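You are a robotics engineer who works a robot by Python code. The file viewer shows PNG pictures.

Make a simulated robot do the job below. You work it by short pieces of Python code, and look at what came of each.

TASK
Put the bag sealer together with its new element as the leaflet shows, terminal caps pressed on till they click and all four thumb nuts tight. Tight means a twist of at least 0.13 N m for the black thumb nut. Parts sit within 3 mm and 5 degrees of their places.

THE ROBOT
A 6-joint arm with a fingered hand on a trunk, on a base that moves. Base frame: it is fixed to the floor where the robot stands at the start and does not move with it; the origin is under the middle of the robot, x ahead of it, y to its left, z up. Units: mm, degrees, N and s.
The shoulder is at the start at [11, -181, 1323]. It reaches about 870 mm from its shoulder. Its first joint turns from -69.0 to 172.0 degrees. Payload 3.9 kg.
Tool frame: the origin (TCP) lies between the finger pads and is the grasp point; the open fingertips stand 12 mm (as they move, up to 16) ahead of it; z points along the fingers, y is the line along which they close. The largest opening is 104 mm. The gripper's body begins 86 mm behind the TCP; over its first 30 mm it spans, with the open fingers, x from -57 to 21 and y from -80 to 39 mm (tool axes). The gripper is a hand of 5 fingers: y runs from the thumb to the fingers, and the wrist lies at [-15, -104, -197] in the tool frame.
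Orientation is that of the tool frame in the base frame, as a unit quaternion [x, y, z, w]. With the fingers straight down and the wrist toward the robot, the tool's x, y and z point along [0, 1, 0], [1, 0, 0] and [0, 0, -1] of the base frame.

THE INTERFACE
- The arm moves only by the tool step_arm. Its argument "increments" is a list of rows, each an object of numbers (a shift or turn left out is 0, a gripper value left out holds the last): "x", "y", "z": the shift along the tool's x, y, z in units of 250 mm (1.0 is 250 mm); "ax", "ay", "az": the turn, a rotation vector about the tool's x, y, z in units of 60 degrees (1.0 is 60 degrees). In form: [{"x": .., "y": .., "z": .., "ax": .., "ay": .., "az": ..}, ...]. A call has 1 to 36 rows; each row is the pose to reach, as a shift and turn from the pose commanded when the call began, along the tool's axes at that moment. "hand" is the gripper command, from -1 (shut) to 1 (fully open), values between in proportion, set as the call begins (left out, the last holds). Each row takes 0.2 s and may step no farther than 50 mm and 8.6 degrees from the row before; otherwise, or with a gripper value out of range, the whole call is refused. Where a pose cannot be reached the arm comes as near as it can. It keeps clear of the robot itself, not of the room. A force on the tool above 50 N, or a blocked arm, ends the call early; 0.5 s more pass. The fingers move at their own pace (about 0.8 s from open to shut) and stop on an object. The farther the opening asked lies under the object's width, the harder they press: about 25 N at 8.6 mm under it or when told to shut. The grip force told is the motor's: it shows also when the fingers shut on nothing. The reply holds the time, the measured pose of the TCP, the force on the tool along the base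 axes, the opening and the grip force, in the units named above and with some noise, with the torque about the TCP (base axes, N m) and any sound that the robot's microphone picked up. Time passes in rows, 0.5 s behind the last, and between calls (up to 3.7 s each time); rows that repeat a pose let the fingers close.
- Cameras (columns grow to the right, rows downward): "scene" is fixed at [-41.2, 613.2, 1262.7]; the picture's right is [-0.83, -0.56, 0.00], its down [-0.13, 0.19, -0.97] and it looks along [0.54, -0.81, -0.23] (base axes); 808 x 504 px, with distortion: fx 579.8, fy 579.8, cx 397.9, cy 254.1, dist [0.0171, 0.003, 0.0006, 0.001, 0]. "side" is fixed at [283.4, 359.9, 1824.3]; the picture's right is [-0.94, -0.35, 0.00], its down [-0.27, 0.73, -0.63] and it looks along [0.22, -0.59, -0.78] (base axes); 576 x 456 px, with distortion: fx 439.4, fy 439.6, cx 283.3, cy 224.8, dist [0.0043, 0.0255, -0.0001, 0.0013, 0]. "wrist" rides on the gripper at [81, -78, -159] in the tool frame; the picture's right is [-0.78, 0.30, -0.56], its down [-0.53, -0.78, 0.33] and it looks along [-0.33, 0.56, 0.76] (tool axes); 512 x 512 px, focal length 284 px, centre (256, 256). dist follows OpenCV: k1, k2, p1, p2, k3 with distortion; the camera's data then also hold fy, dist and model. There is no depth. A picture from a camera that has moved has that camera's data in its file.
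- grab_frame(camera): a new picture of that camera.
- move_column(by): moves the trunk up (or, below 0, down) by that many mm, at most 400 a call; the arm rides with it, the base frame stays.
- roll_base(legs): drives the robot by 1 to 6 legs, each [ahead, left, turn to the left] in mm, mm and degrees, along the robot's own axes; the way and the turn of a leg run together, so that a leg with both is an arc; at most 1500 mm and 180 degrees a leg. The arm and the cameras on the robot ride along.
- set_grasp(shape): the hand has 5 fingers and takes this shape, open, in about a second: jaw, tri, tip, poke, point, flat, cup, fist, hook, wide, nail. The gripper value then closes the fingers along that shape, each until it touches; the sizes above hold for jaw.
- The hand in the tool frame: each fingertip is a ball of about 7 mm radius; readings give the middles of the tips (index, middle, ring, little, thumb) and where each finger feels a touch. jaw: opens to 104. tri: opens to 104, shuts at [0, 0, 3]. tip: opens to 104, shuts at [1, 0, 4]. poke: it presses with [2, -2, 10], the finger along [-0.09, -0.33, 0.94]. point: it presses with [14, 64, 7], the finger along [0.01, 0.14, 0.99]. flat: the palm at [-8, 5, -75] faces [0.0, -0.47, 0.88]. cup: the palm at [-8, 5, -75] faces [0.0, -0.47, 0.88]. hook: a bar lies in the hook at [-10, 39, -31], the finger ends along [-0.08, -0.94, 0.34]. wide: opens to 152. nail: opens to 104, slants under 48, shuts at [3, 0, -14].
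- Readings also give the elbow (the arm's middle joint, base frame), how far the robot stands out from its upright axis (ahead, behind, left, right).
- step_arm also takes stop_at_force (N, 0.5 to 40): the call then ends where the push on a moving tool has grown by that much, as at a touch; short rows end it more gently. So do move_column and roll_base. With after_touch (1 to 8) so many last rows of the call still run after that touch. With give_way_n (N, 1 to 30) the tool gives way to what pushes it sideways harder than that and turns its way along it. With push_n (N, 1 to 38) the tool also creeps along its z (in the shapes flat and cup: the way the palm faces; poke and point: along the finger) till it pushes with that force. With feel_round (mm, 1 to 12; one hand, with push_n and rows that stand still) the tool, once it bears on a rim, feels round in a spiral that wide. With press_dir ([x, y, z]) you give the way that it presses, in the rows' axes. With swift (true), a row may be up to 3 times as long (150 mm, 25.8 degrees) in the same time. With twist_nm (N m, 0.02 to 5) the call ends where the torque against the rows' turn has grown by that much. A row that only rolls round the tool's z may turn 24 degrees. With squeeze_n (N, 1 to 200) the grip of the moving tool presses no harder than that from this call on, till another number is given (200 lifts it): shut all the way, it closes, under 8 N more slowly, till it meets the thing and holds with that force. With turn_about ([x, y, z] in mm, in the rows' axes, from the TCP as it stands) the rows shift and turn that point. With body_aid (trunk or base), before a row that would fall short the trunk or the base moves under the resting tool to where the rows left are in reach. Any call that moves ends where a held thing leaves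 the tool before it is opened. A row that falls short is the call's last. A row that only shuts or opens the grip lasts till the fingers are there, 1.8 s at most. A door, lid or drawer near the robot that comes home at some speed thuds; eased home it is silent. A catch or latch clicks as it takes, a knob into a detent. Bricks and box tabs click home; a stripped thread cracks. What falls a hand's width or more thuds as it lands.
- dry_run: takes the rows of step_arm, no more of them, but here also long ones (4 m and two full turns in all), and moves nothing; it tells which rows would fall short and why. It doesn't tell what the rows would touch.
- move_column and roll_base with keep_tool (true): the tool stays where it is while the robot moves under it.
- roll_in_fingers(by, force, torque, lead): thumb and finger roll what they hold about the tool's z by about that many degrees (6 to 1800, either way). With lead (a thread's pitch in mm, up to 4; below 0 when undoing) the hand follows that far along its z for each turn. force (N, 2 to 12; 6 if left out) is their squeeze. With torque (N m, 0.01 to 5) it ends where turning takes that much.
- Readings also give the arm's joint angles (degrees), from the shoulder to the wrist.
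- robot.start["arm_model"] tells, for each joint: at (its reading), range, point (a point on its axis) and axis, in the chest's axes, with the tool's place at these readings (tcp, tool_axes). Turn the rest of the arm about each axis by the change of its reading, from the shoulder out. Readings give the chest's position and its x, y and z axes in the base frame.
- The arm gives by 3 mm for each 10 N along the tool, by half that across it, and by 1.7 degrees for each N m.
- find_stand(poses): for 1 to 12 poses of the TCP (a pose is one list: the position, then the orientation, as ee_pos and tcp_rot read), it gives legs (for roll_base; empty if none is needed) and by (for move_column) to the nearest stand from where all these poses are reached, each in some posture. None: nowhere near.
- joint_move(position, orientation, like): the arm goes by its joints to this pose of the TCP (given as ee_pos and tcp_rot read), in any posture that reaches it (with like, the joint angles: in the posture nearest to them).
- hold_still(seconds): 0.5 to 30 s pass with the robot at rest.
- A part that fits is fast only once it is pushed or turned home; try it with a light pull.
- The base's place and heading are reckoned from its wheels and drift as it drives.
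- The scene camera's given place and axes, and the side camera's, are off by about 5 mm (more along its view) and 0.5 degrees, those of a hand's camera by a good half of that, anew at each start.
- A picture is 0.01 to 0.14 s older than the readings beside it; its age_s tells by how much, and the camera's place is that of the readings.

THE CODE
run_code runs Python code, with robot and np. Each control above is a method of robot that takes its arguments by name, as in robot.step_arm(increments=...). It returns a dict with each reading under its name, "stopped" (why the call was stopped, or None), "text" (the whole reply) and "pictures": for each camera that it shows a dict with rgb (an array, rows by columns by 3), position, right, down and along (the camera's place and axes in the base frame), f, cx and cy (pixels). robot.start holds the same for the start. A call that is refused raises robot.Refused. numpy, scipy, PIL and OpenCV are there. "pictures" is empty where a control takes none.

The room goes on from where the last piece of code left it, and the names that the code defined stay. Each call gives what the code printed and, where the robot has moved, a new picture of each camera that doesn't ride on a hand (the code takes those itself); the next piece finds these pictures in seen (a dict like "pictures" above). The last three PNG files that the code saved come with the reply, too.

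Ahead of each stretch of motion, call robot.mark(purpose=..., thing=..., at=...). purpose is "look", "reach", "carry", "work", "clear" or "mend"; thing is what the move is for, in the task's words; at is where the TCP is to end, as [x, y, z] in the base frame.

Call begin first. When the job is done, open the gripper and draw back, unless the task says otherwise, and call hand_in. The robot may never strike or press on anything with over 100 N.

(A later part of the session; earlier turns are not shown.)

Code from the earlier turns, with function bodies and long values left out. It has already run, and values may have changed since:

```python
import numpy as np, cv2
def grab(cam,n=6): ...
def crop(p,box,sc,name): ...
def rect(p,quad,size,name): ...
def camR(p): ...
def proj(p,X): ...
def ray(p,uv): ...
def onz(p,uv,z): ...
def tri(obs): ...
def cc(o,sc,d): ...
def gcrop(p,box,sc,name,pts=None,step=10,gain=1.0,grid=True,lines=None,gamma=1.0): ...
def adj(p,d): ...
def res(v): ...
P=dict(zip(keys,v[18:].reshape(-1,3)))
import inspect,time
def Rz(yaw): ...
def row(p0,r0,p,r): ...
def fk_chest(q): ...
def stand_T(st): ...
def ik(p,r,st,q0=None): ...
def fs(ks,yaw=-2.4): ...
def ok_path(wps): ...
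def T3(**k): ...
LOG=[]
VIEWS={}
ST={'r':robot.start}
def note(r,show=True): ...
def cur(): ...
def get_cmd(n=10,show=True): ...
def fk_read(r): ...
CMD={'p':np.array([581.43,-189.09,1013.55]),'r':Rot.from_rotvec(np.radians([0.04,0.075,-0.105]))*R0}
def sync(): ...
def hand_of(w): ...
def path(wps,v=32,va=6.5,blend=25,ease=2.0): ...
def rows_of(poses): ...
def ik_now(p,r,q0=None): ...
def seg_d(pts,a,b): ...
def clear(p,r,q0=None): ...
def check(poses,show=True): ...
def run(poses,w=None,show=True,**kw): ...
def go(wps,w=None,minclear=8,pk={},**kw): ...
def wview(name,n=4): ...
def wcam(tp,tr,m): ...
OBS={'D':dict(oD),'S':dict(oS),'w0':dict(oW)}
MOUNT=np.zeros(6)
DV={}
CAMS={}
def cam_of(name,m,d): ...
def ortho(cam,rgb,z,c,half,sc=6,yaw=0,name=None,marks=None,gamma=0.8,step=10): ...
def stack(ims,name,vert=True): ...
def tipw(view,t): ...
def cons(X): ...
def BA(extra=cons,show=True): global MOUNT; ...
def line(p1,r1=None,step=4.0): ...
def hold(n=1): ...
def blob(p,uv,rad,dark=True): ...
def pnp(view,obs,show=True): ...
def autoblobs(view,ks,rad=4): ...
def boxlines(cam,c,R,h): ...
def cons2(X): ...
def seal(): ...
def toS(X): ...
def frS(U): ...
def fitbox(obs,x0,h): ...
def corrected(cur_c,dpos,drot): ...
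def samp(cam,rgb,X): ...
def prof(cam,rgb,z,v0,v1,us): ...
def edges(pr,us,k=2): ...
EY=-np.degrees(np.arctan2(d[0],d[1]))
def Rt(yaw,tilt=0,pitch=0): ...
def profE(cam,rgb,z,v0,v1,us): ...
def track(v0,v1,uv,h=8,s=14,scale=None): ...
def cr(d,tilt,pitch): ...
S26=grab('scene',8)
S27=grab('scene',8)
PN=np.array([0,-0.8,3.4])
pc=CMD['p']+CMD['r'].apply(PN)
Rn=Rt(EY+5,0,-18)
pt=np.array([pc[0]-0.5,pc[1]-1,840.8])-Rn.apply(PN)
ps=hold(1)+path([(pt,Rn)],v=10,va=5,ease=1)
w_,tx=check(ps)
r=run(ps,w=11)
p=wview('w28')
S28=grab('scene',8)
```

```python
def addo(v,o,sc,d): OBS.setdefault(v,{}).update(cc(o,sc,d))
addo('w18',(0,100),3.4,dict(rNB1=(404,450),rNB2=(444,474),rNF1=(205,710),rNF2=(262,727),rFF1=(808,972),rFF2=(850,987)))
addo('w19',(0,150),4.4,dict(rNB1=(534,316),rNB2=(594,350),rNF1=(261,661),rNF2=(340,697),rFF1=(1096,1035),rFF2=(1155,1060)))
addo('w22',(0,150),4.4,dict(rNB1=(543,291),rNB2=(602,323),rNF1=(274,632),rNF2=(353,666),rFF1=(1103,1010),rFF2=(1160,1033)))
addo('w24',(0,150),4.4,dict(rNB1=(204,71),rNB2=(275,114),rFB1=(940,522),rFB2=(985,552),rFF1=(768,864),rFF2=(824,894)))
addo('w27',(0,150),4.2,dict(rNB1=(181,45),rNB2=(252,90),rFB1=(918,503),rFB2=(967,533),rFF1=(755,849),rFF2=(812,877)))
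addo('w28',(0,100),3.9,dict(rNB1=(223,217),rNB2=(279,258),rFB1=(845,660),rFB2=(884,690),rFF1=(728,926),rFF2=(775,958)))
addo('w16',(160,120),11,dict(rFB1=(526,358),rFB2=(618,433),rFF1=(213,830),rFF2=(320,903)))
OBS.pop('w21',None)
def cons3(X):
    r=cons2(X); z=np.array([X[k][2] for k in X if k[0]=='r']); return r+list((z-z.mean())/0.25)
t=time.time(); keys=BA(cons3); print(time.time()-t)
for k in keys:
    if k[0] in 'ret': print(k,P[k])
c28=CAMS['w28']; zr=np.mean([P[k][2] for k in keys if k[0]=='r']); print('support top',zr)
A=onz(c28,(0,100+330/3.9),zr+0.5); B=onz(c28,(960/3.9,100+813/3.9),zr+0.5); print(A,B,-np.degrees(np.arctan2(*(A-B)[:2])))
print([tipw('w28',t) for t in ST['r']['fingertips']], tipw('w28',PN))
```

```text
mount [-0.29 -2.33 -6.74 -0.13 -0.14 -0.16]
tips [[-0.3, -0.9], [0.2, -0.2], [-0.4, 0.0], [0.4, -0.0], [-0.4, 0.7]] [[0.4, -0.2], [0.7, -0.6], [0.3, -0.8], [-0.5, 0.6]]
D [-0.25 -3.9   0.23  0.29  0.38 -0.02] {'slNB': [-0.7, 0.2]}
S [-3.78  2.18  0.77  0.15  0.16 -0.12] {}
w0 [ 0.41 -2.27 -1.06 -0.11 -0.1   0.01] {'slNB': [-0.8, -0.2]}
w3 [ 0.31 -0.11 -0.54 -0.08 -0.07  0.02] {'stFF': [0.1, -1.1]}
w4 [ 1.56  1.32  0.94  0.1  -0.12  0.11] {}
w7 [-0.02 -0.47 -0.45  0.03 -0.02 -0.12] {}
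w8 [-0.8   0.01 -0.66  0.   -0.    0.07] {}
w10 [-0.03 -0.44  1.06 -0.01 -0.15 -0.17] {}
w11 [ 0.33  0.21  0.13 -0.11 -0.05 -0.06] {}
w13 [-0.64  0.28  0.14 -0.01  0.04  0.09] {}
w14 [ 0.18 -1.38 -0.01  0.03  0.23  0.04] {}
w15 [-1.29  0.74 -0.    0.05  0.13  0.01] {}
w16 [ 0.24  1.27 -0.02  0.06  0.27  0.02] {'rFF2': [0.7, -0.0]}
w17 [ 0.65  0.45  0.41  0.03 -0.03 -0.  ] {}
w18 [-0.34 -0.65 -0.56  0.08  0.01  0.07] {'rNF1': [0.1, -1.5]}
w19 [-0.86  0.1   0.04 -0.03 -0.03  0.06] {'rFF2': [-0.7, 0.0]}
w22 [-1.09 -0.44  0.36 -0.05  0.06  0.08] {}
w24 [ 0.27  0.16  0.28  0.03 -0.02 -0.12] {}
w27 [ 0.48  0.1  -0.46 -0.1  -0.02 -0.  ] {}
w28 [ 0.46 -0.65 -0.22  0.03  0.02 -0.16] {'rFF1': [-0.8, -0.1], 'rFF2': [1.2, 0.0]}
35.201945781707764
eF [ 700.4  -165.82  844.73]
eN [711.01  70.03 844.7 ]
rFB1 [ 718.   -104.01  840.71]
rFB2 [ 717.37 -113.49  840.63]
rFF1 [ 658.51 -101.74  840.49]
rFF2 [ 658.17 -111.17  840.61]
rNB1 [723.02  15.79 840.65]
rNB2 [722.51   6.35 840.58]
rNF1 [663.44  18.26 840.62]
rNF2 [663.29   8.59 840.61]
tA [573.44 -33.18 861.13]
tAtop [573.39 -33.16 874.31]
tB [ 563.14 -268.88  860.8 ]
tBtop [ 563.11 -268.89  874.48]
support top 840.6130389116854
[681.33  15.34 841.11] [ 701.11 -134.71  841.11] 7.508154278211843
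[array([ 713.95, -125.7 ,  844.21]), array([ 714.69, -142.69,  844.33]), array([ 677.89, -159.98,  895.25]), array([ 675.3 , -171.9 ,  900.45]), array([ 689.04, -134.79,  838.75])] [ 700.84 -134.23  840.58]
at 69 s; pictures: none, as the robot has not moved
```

```python
PN=np.array([0,-1.3,3.65]); Rn=Rt(6.5,0,-24)
pt=np.array([701.1+1.0,-134.7,841.1])-Rn.apply(PN)-DV['w28'][:3]*[1,0,1]
ps=path([(pt,Rn)],v=10,va=3,ease=1); w_,tx=check(ps); assert 'every' in tx
r=run(ps,w=8.5); print(r['fingertips'])
p=wview('w29'); a=gcrop(p,(0,100,400,420),3.9,'a.png',step=20,gamma=0.8,pts=proj(cam_of('w29',MOUNT,np.zeros(6)),[P[k] for k in keys if k[0]=='r']))
```

```text
4 rows {'lever': ('cam', 33), 'shelf': ('hand', 119)} q [ 38.  16.   0.  64.  31. -41. -20.] elbow [232. -68. 977.] every row is in reach
t 70.0 pos [702.0, -134.6, 845.2] F [0.0, -0.3, 0.2] T [-0.01, -0.01, 0.02] w 7.2 g 0.0 stop None
    joints allow a turn about the tool's z of: [110.0, -40.0]
[[8.6, 10.7, 4.7], [-8.9, 11.9, 4.5], [-24.8, -6.7, -56.0], [-36.6, -8.0, -61.9], [0.6, -11.9, 3.3]]
at 70 s; pictures: scene, side, a.png
```

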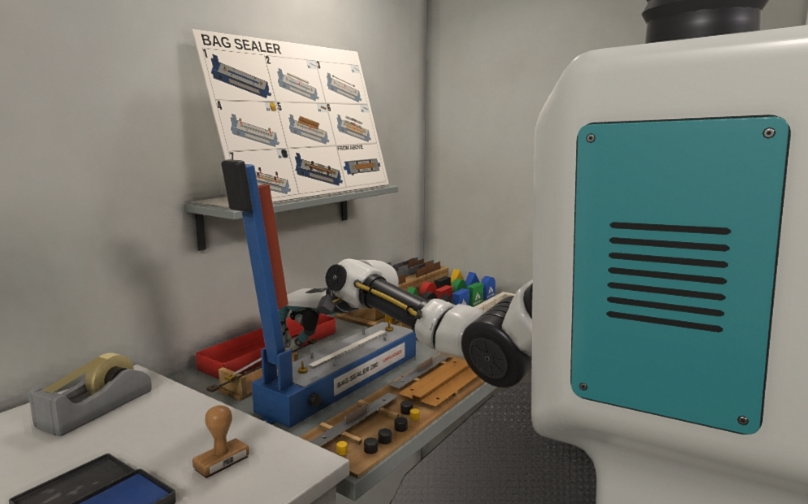

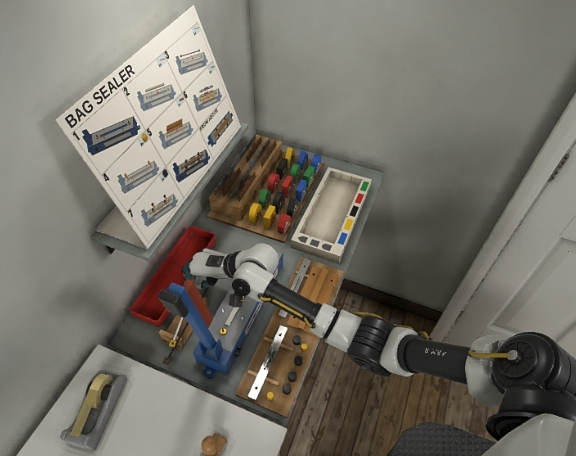

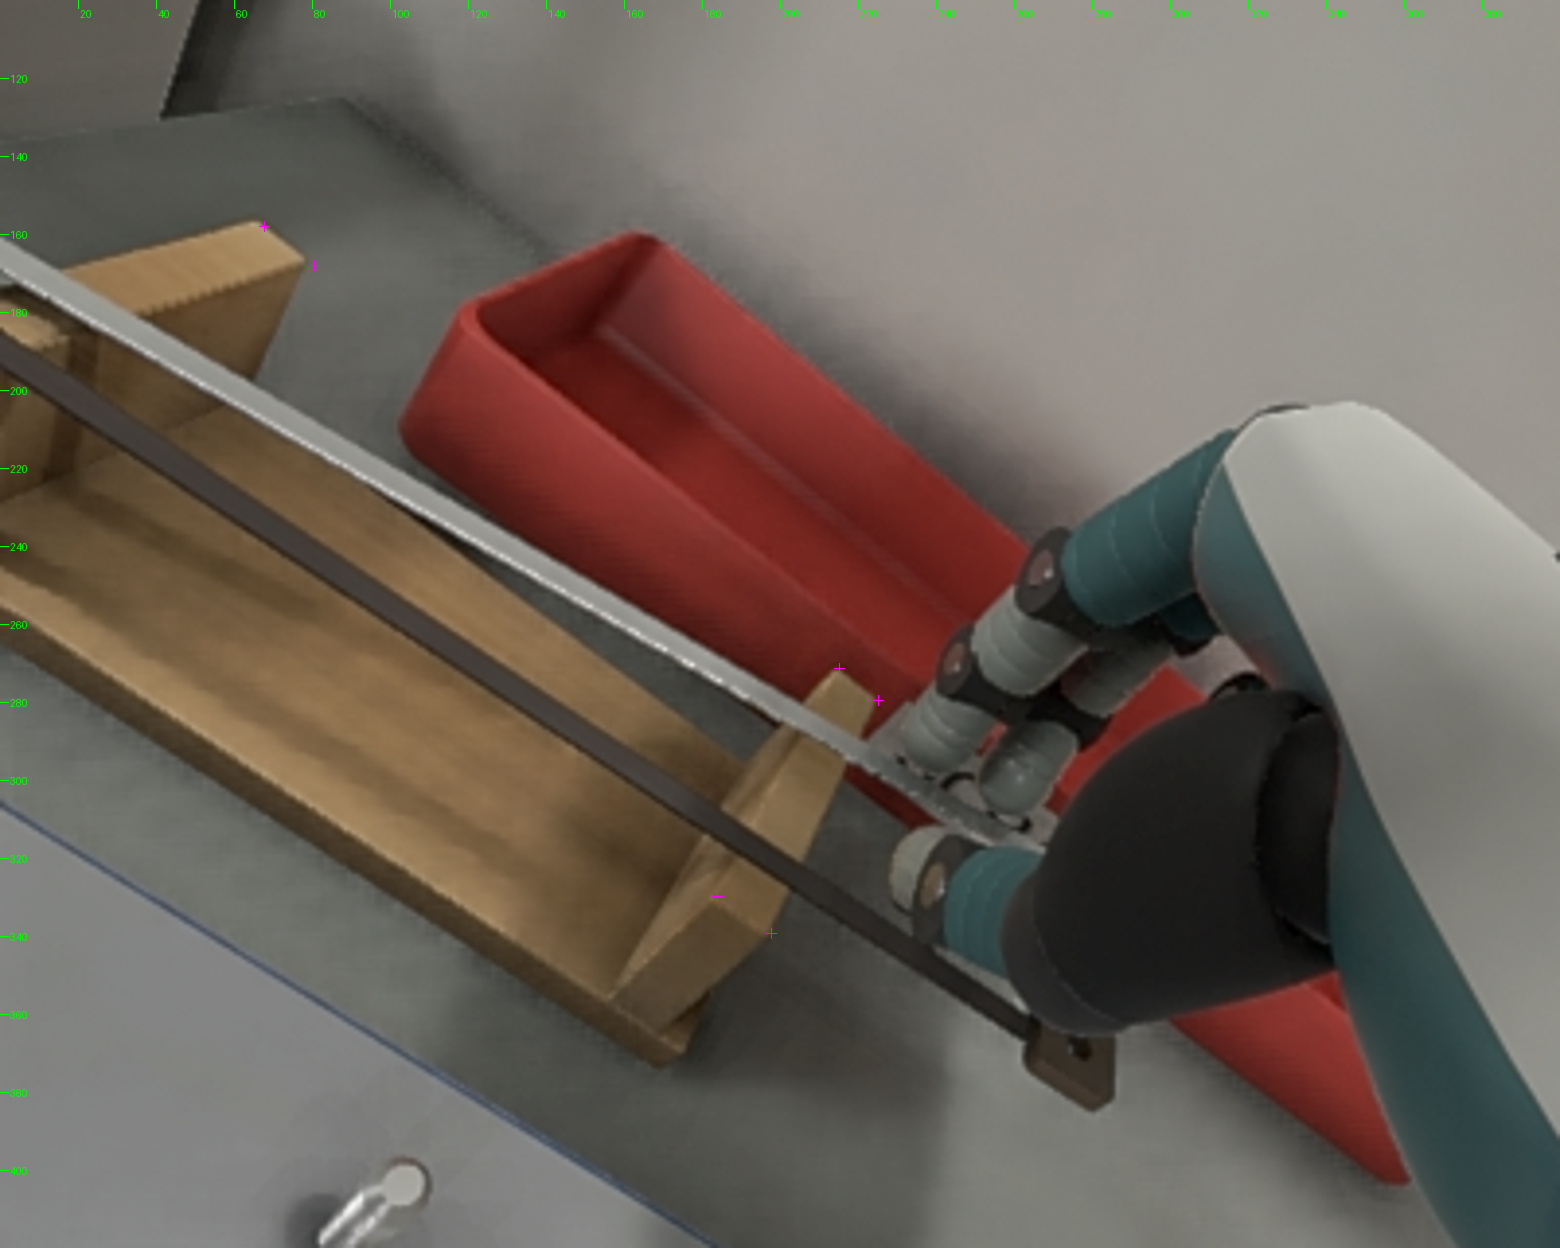

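```python
v=VIEWS['w29']
gcrop(v,(0,0,512,512),2,'a.png',step=50,gamma=0.8)
s=grab('scene'); d=grab('side')
gcrop(s,(0,0,808,504),1.6,'b.png',step=50,gamma=0.8)
gcrop(d,(0,0,576,456),2,'c.png',step=50,gamma=0.8)
print({k:np.round(P[k],1).tolist() for k in P})
```

```text
{'tA': [573.4, -33.2, 861.1], 'tB': [563.1, -268.9, 860.8], 'slFB': [569.7, -251.1, 856.3], 'slFF': [557.6, -250.8, 856.4], 'slNB': [578.7, -51.2, 856.4], 'slNF': [566.8, -50.6, 856.4], 'eF': [700.4, -165.8, 844.7], 'eN': [711.0, 70.0, 844.7], 'oF': [668.4, -164.5, 844.7], 'oN': [679.2, 71.5, 844.6], 'b1F': [457.9, -305.7, 816.3], 'b1N': [464.4, -165.8, 816.3], 'b2F': [451.0, -91.1, 816.1], 'b2N': [457.3, 48.8, 816.2], 'cFB': [427.7, -289.0, 815.6], 'cFF': [376.2, -286.6, 815.5], 'cNB': [434.3, -149.2, 815.5], 'cNF': [382.4, -146.7, 815.5], 'n1': [408.5, -91.9, 822.4], 'n2': [387.6, -44.6, 822.5], 'n3': [388.7, -4.0, 822.5], 'n4': [390.9, 27.1, 822.3], 'k1': [386.0, -81.4, 821.5], 'k2': [420.9, 53.9, 821.5], 'stFB': [482.0, -133.0, 820.9], 'stFF': [470.7, -132.2, 821.2], 'stNB': [490.5, 66.8, 821.3], 'stNF': [478.8, 67.6, 821.3], 'sFB': [591.2, -222.1, 866.1], 'sFF': [539.2, -219.8, 866.1], 'sNB': [597.4, -82.2, 866.0], 'sNF': [545.6, -80.0, 866.1], 'plFB': [605.9, -299.0, 844.6], 'plFF': [525.6, -295.3, 846.3], 'padTop': [571.0, 24.0, 1168.1], 'padBot': [569.9, -2.5, 981.8], 'levTop': [566.5, 54.2, 1199.0], 'shN': [706.2, -25.7, 1109.4], 'cheek': [555.3, 9.9, 914.7], 'bodyNF': [536.3, 36.7, 852.2], 'bodyNFb': [534.5, 38.9, 802.6], 'bodyNB': [617.7, 35.6, 852.8], 'gripT': [562.1, 85.5, 1203.6], 'tAtop': [573.4, -33.2, 874.3], 'tBtop': [563.1, -268.9, 874.5], 'rFB1': [718.0, -104.0, 840.7], 'rFB2': [717.4, -113.5, 840.6], 'rFF1': [658.5, -101.7, 840.5], 'rFF2': [658.2, -111.2, 840.6], 'rNB1': [723.0, 15.8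, 840.6], 'rNB2': [722.5, 6.4, 840.6], 'rNF1': [663.4, 18.3, 840.6], 'rNF2': [663.3, 8.6, 840.6]}
at 70 s; pictures: a.png, b.png, c.png
```

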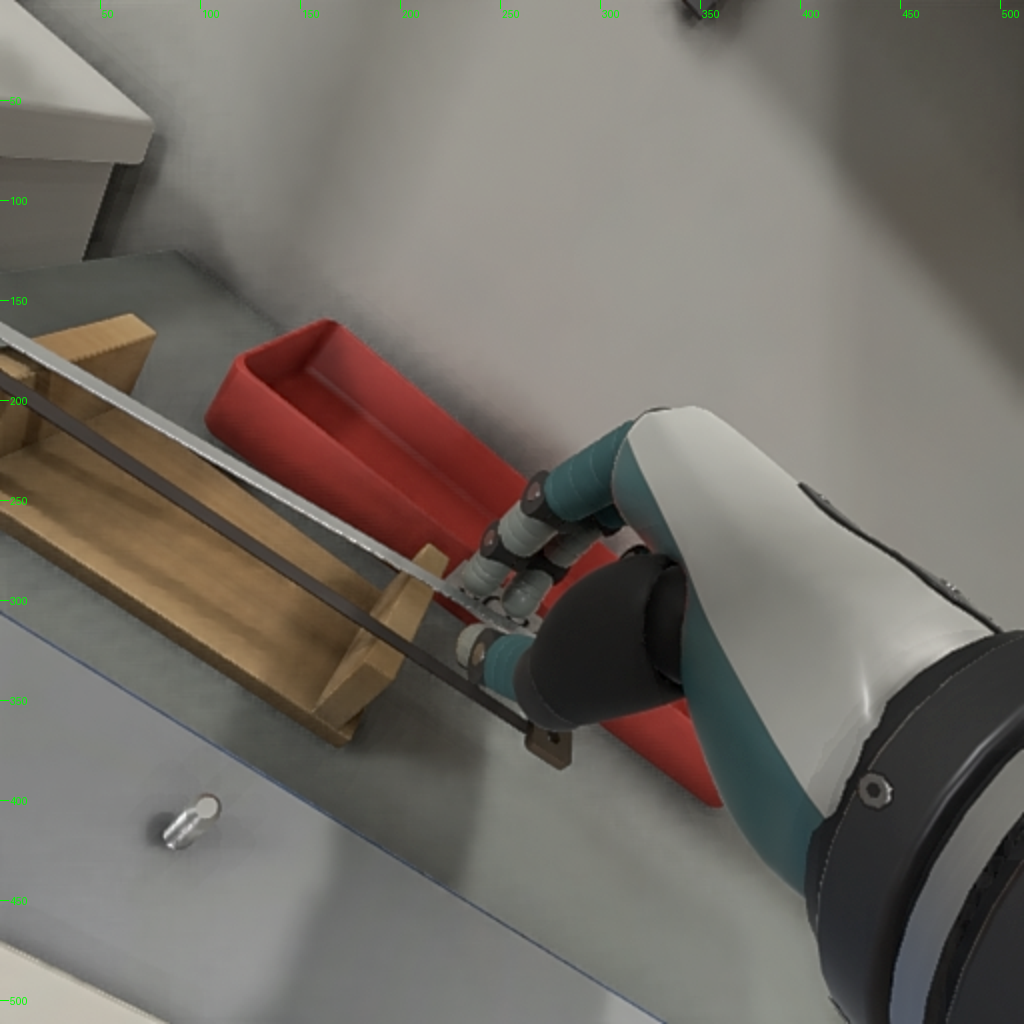

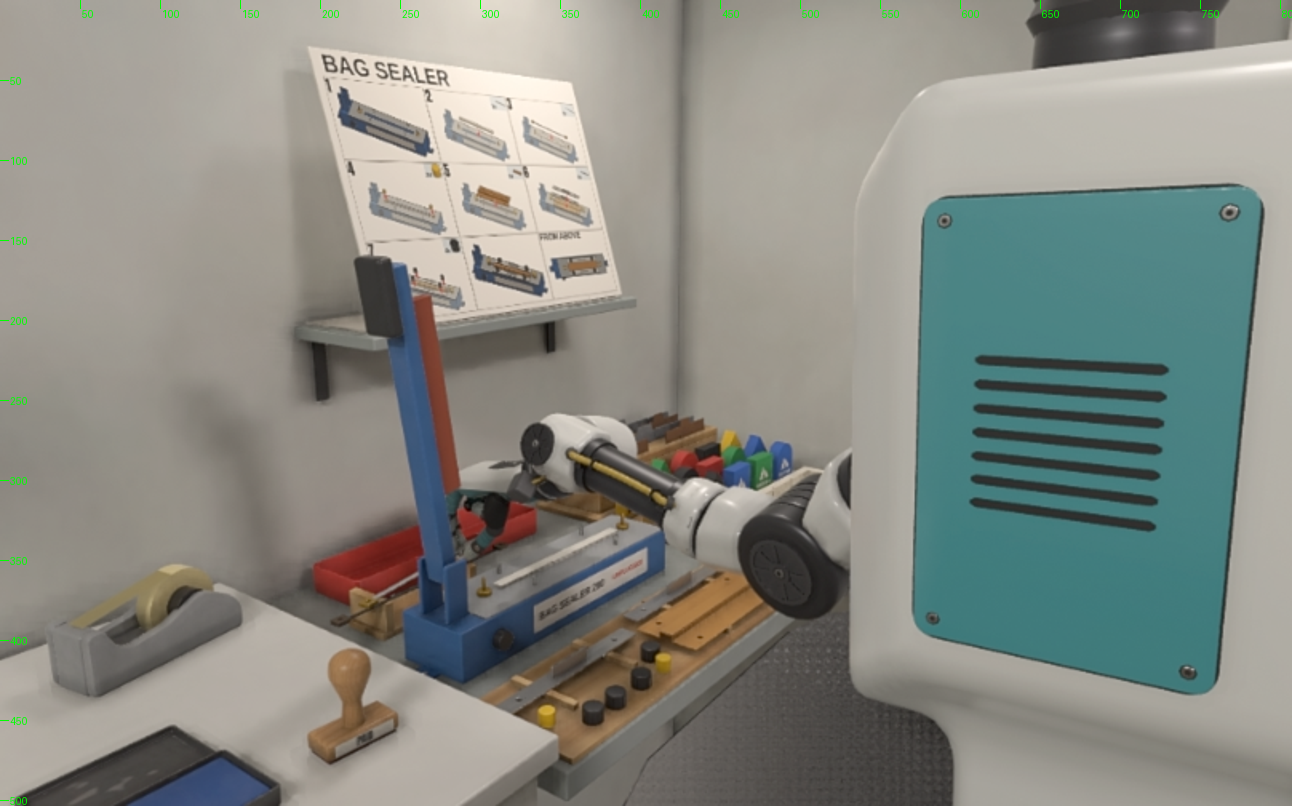

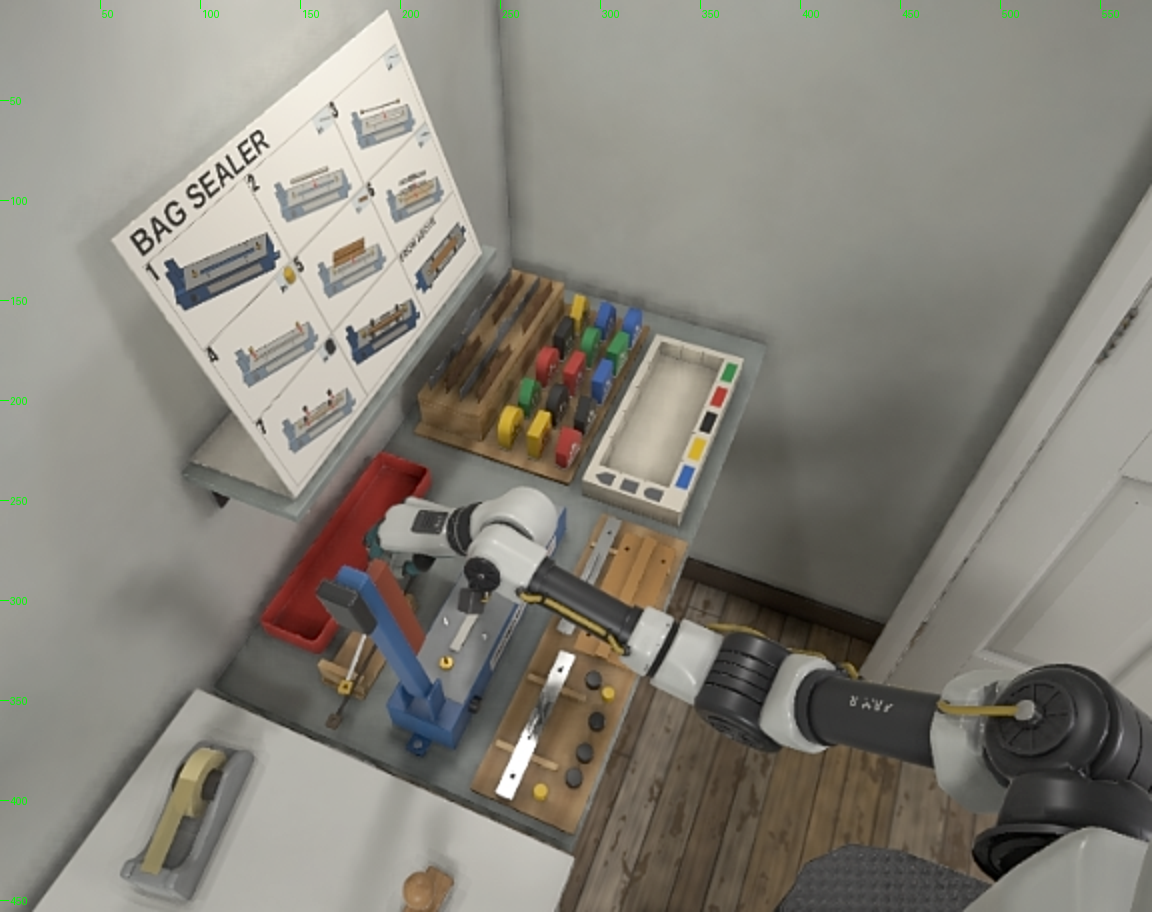

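```python
addo('w29',(0,100),3.9,dict(rNB1=(256,220),rNB2=(306,259),rFB1=(838,667),rFF1=(715,897),rFF2=(768,934)))
c=pnp('w29',OBS['w29'])
ft=np.array(ST['r']['fingertips']); print(ft)
tw=[tipw('w29',t) for t in ft[[0,1,4]]]; print(np.round(tw,1))
mid=tipw('w29',[0,-0.3,3.9]); print('mid',mid)
a=np.radians(7.5); 
L=[np.array([696.5,-99,841.1])+s*np.array([-np.sin(a),np.cos(a),0]) for s in np.linspace(-118,118,9)]
gcrop(VIEWS['w29'],(190,250,310,370),9,'a.png',pts=proj(c,tw),lines=[proj(c,L)],gamma=0.7)
gcrop(VIEWS['w29'],(190,250,310,370),9,'b.png',gamma=0.7)
```

```text
w29 [ 1.19 -0.75 -0.97 -0.03  0.   -0.11] {'rNB1': [0.0, -0.1], 'rNB2': [0.2, 0.2], 'rFB1': [-0.2, -0.0], 'rFF1': [-0.3, -0.0], 'rFF2': [0.2, 0.0]}
[[  8.6  10.7   4.7]
 [ -8.9  11.9   4.5]
 [-24.8  -6.7 -56. ]
 [-36.6  -8.  -61.9]
 [  0.6 -11.9   3.3]]
[[ 713.2 -125.6  844.3]
 [ 716.1 -142.9  844.9]
 [ 693.  -136.   836.4]]
mid [ 703.84 -135.34  840.53]
at 70 s; pictures: a.png, b.png
```

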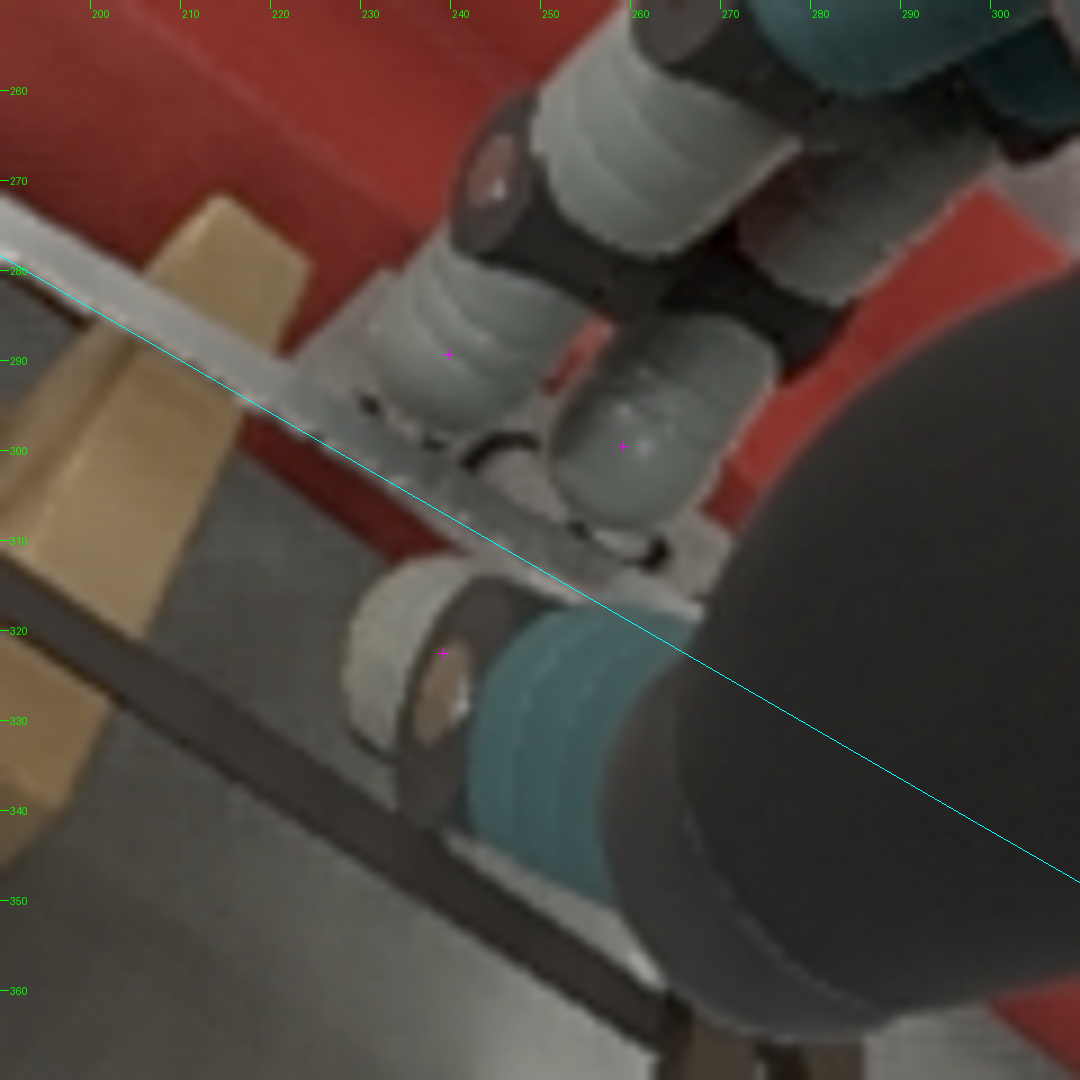

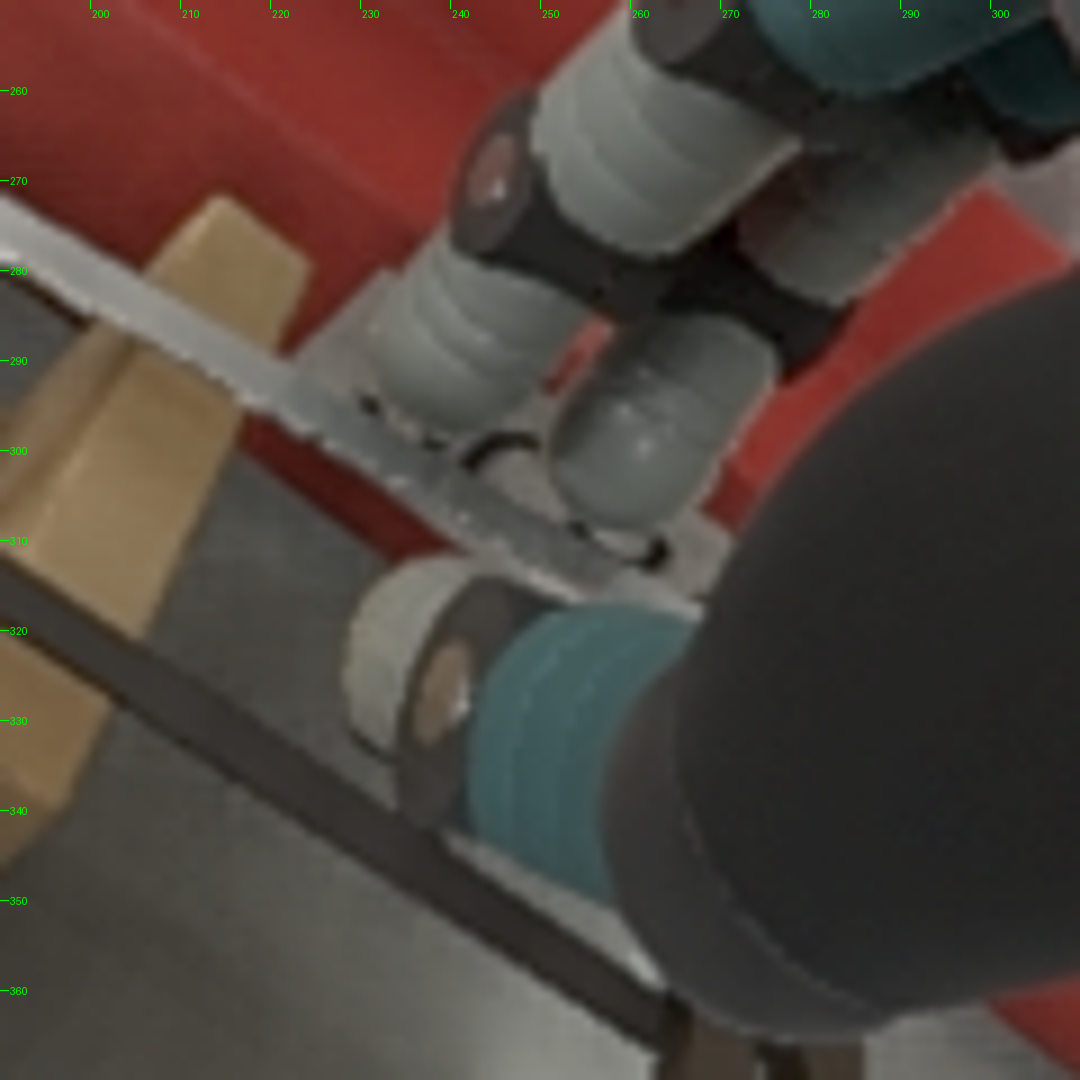

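```python
c=CAMS['w29']
for uv in [(0,166.8),(100,224),(190,275.5),(215,290.3),(240,304.8),(255,313)]:
    print(uv,onz(c,uv,841.1).round(1))
gcrop(VIEWS['w29'],(0,140,130,260),8,'a.png',gamma=0.7,lines=[[(0,166.8),(100,224),(190,275.5)]])
for l in LOG[-14:]:
    print(l.get('time_s'),l.get('ee_pos'),l.get('width'),l.get('gripper_force'),l.get('shape'),np.array(l['fingertips'])[[0,1,4]].tolist(), [x for x in l['text'].split('\n') if 'touch' in x])
```

```text
(0, 166.8) [681.7  20.6 841.1]
(100, 224) [689.2 -30.9 841.1]
(190, 275.5) [697.8 -90.2 841.1]
(215, 290.3) [ 700.2 -109.7  841.1]
(240, 304.8) [ 703.1 -130.6  841.1]
(255, 313) [ 705.3 -143.9  841.1]
43.8 [568.4, -176.7, 867.9] 7.4 4.5 tri [[8.2, 9.7, 3.5], [-7.9, 9.1, 2.6], [1.5, -5.9, 1.0]] ['touch: [-, [-9.0, 4.9, 9.4], -, -, [1.3, -5.9, 8.9]]']
45.8 [568.2, -177.1, 866.8] 15.8 0.1 tri [[9.2, 14.6, 4.3], [-8.2, 16.5, 4.4], [-0.1, -16.0, 2.2]] []
48.7 [705.8, -83.8, 860.6] 16.1 0.0 tri [[9.2, 14.6, 4.3], [-8.2, 16.5, 4.4], [-0.1, -16.0, 2.2]] []
50.6 [704.9, -84.2, 845.3] 16.1 0.1 tri [[9.2, 14.6, 4.3], [-8.2, 16.5, 4.4], [-0.1, -16.0, 2.2]] []
52.2 [707.3, -83.9, 846.0] 0.0 6.5 tri [[9.1, 5.7, 4.7], [-8.0, 7.7, 4.1], [0.2, -9.2, 3.1]] ['touch: [[9.5, 1.8, 6.1], [-8.7, 0.8, 4.4], -, -, [-0.1, -3.3, 4.8]]']
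53.5 [704.8, -83.3, 858.1] 0.0 5.7 tri [[8.7, 2.1, 4.2], [-8.0, 2.3, 2.7], [-0.1, -5.0, 1.5]] []
55.8 [703.1, -85.0, 842.5] 15.8 0.0 tri [[9.4, 13.5, 3.8], [-9.1, 15.4, 4.2], [-0.1, -14.5, 2.5]] []
58.0 [703.2, -85.1, 842.5] 0.0 4.8 tri [[8.3, 1.7, 4.7], [-8.6, 3.4, 3.1], [-0.6, -4.1, 1.8]] []
61.8 [701.5, -133.8, 855.8] 0.0 5.4 tri [[8.3, 1.7, 4.7], [-8.6, 3.4, 3.1], [-0.6, -4.1, 1.8]] []
64.0 [701.9, -131.9, 833.3] 0.0 4.6 tri [[8.3, 1.7, 4.7], [-8.6, 3.4, 3.1], [-0.6, -4.1, 1.8]] []
65.2 [703.9, -131.7, 843.7] 0.0 4.9 tri [[8.3, 1.7, 4.7], [-8.6, 3.4, 3.1], [-0.6, -4.1, 1.8]] []
66.2 [703.8, -131.9, 843.6] 5.2 0.0 tri [[7.7, 8.8, 3.4], [-8.7, 9.6, 3.9], [-0.5, -9.4, 3.2]] []
68.8 [700.8, -134.2, 844.2] 12.8 0.0 tri [[8.0, 13.1, 4.1], [-9.0, 13.2, 4.0], [-0.1, -12.6, 1.5]] []
70.0 [702.0, -134.6, 845.2] 7.2 0.0 tri [[8.6, 10.7, 4.7], [-8.9, 11.9, 4.5], [0.6, -11.9, 3.3]] []
at 70 s; pictures: a.png
```

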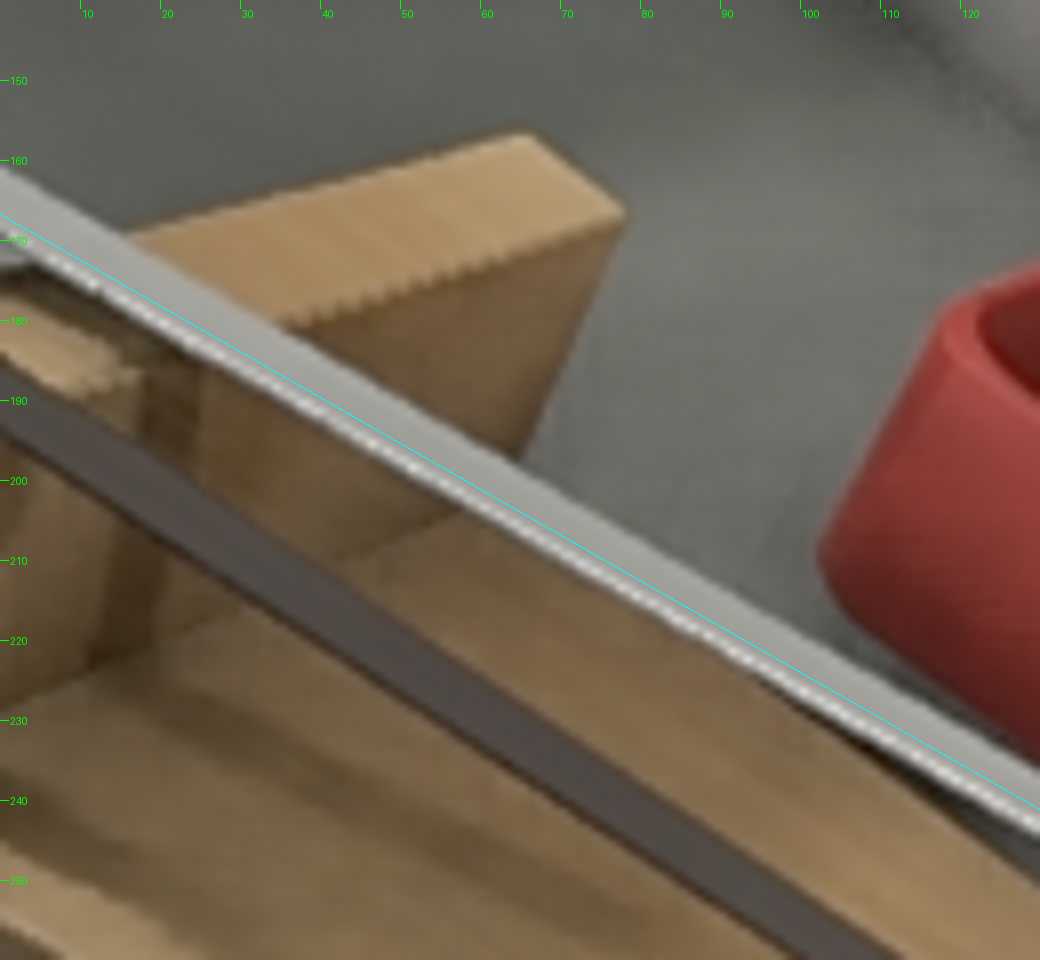

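```python
robot.mark(purpose='mend',thing='new element',at=[701.4,-134.7,846.0])
p1=CMD['p']+[0,0,0.8]
r=run([(p1,CMD['r'])]*5,w=0,squeeze_n=5)
print(r['fingertips'])
v=wview('w30')
gcrop(v,(0,120,330,420),3.3,'a.png',step=20,gamma=0.7)
gcrop(v,(190,250,310,370),9,'b.png',gamma=0.7)
s=grab('scene'); d=grab('side')
stack([gcrop(s,(195,310,335,400),7,'c.png',gamma=0.7),gcrop(d,(140,300,240,370),9,'c.png',gamma=0.7)],'c.png')
```

```text
t 71.4 pos [701.5, -135.0, 845.0] F [0.9, 0.2, -0.1] T [0.02, -0.01, -0.01] w 0.1 g 5.0 stop None
    mean force: [-0.14, -0.15, 0.44]
    joints allow a turn about the tool's z of: [110.0, -40.0]
[[9.1, 5.3, 3.7], [-8.5, 3.9, 3.6], [-24.1, -7.2, -62.5], [-36.3, -7.8, -66.9], [0.4, -4.7, 2.0]]
at 71 s; pictures: scene, side, a.png, b.png, c.png
```

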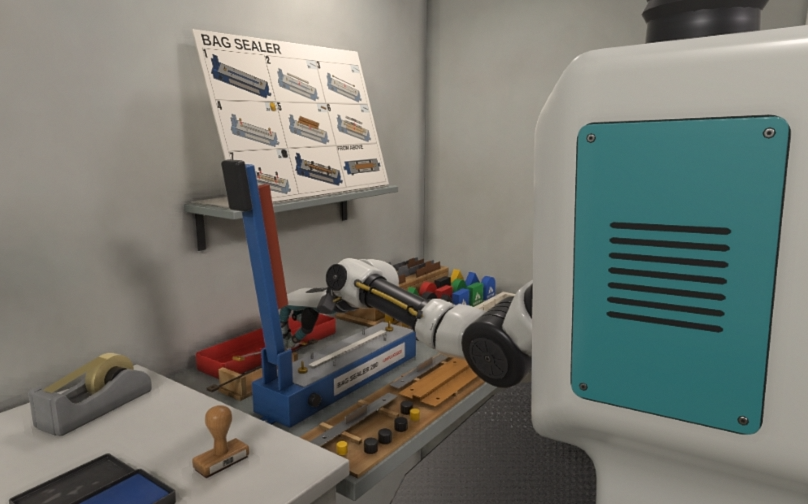

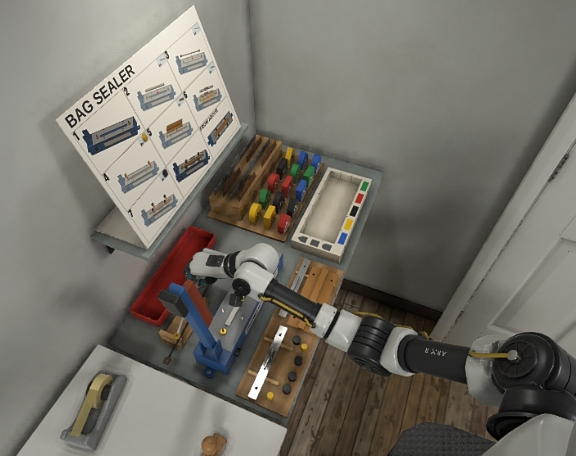

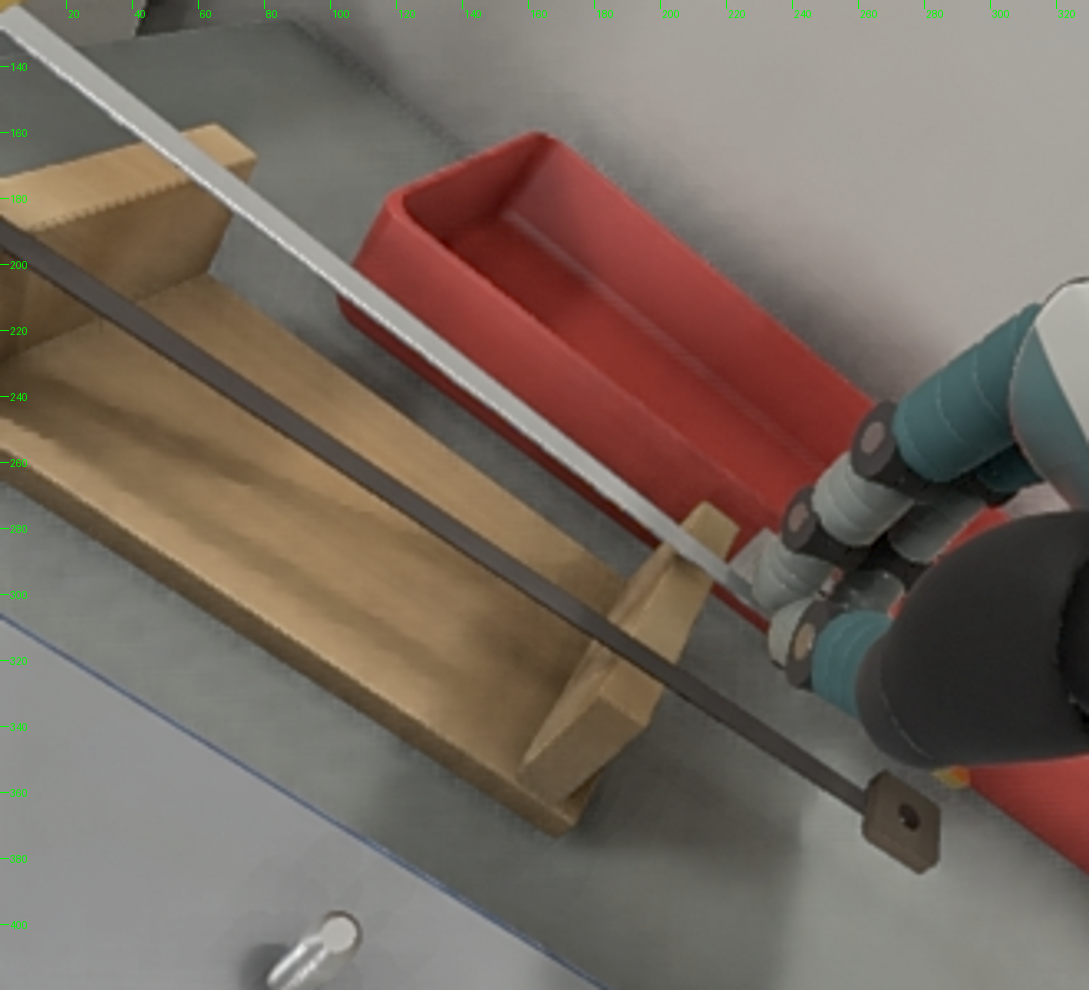

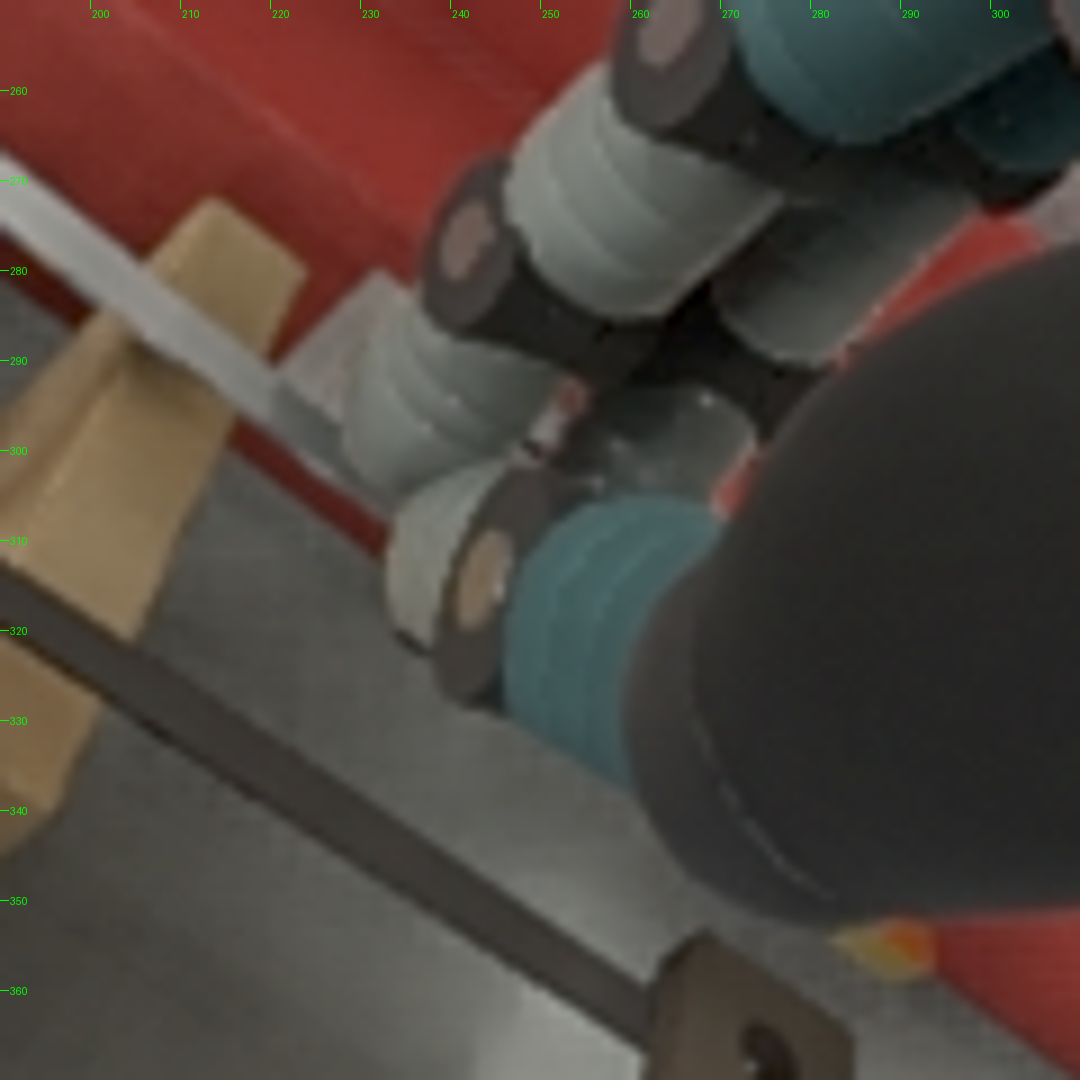

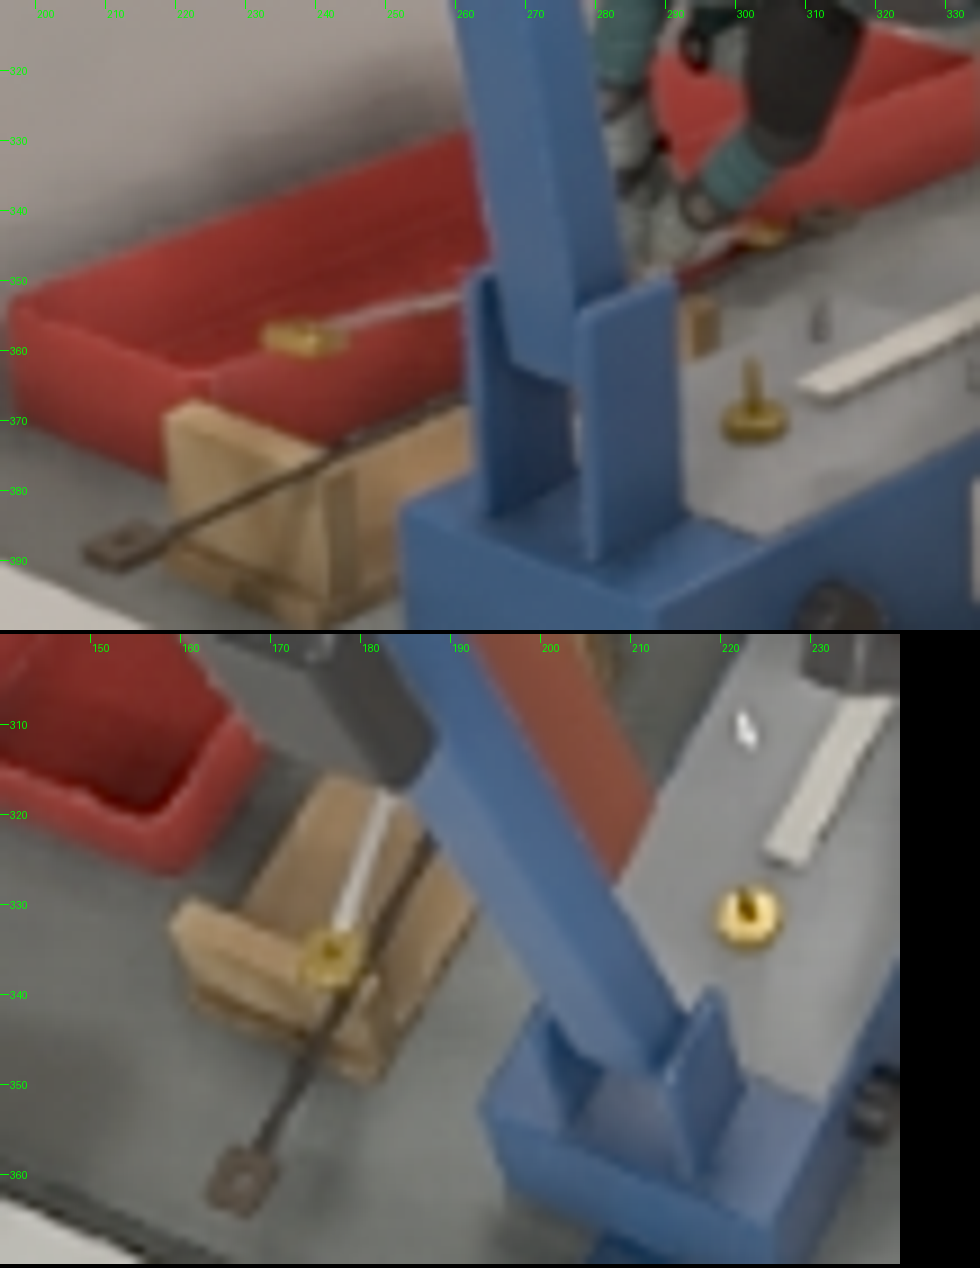

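```python
r=robot.grab_frame(camera='wrist'); print(r['text'])
v=wview('w31')
s=grab('scene'); d=grab('side')
gcrop(v,(0,100,330,420),3.2,'a.png',step=20,gamma=0.7)
gcrop(s,(225,320,325,380),11,'b.png',gamma=0.7)
gcrop(v,(200,270,310,380),9,'c.png',gamma=0.5)
```

```text
taken
at 71 s; pictures: a.png, b.png, c.png
```

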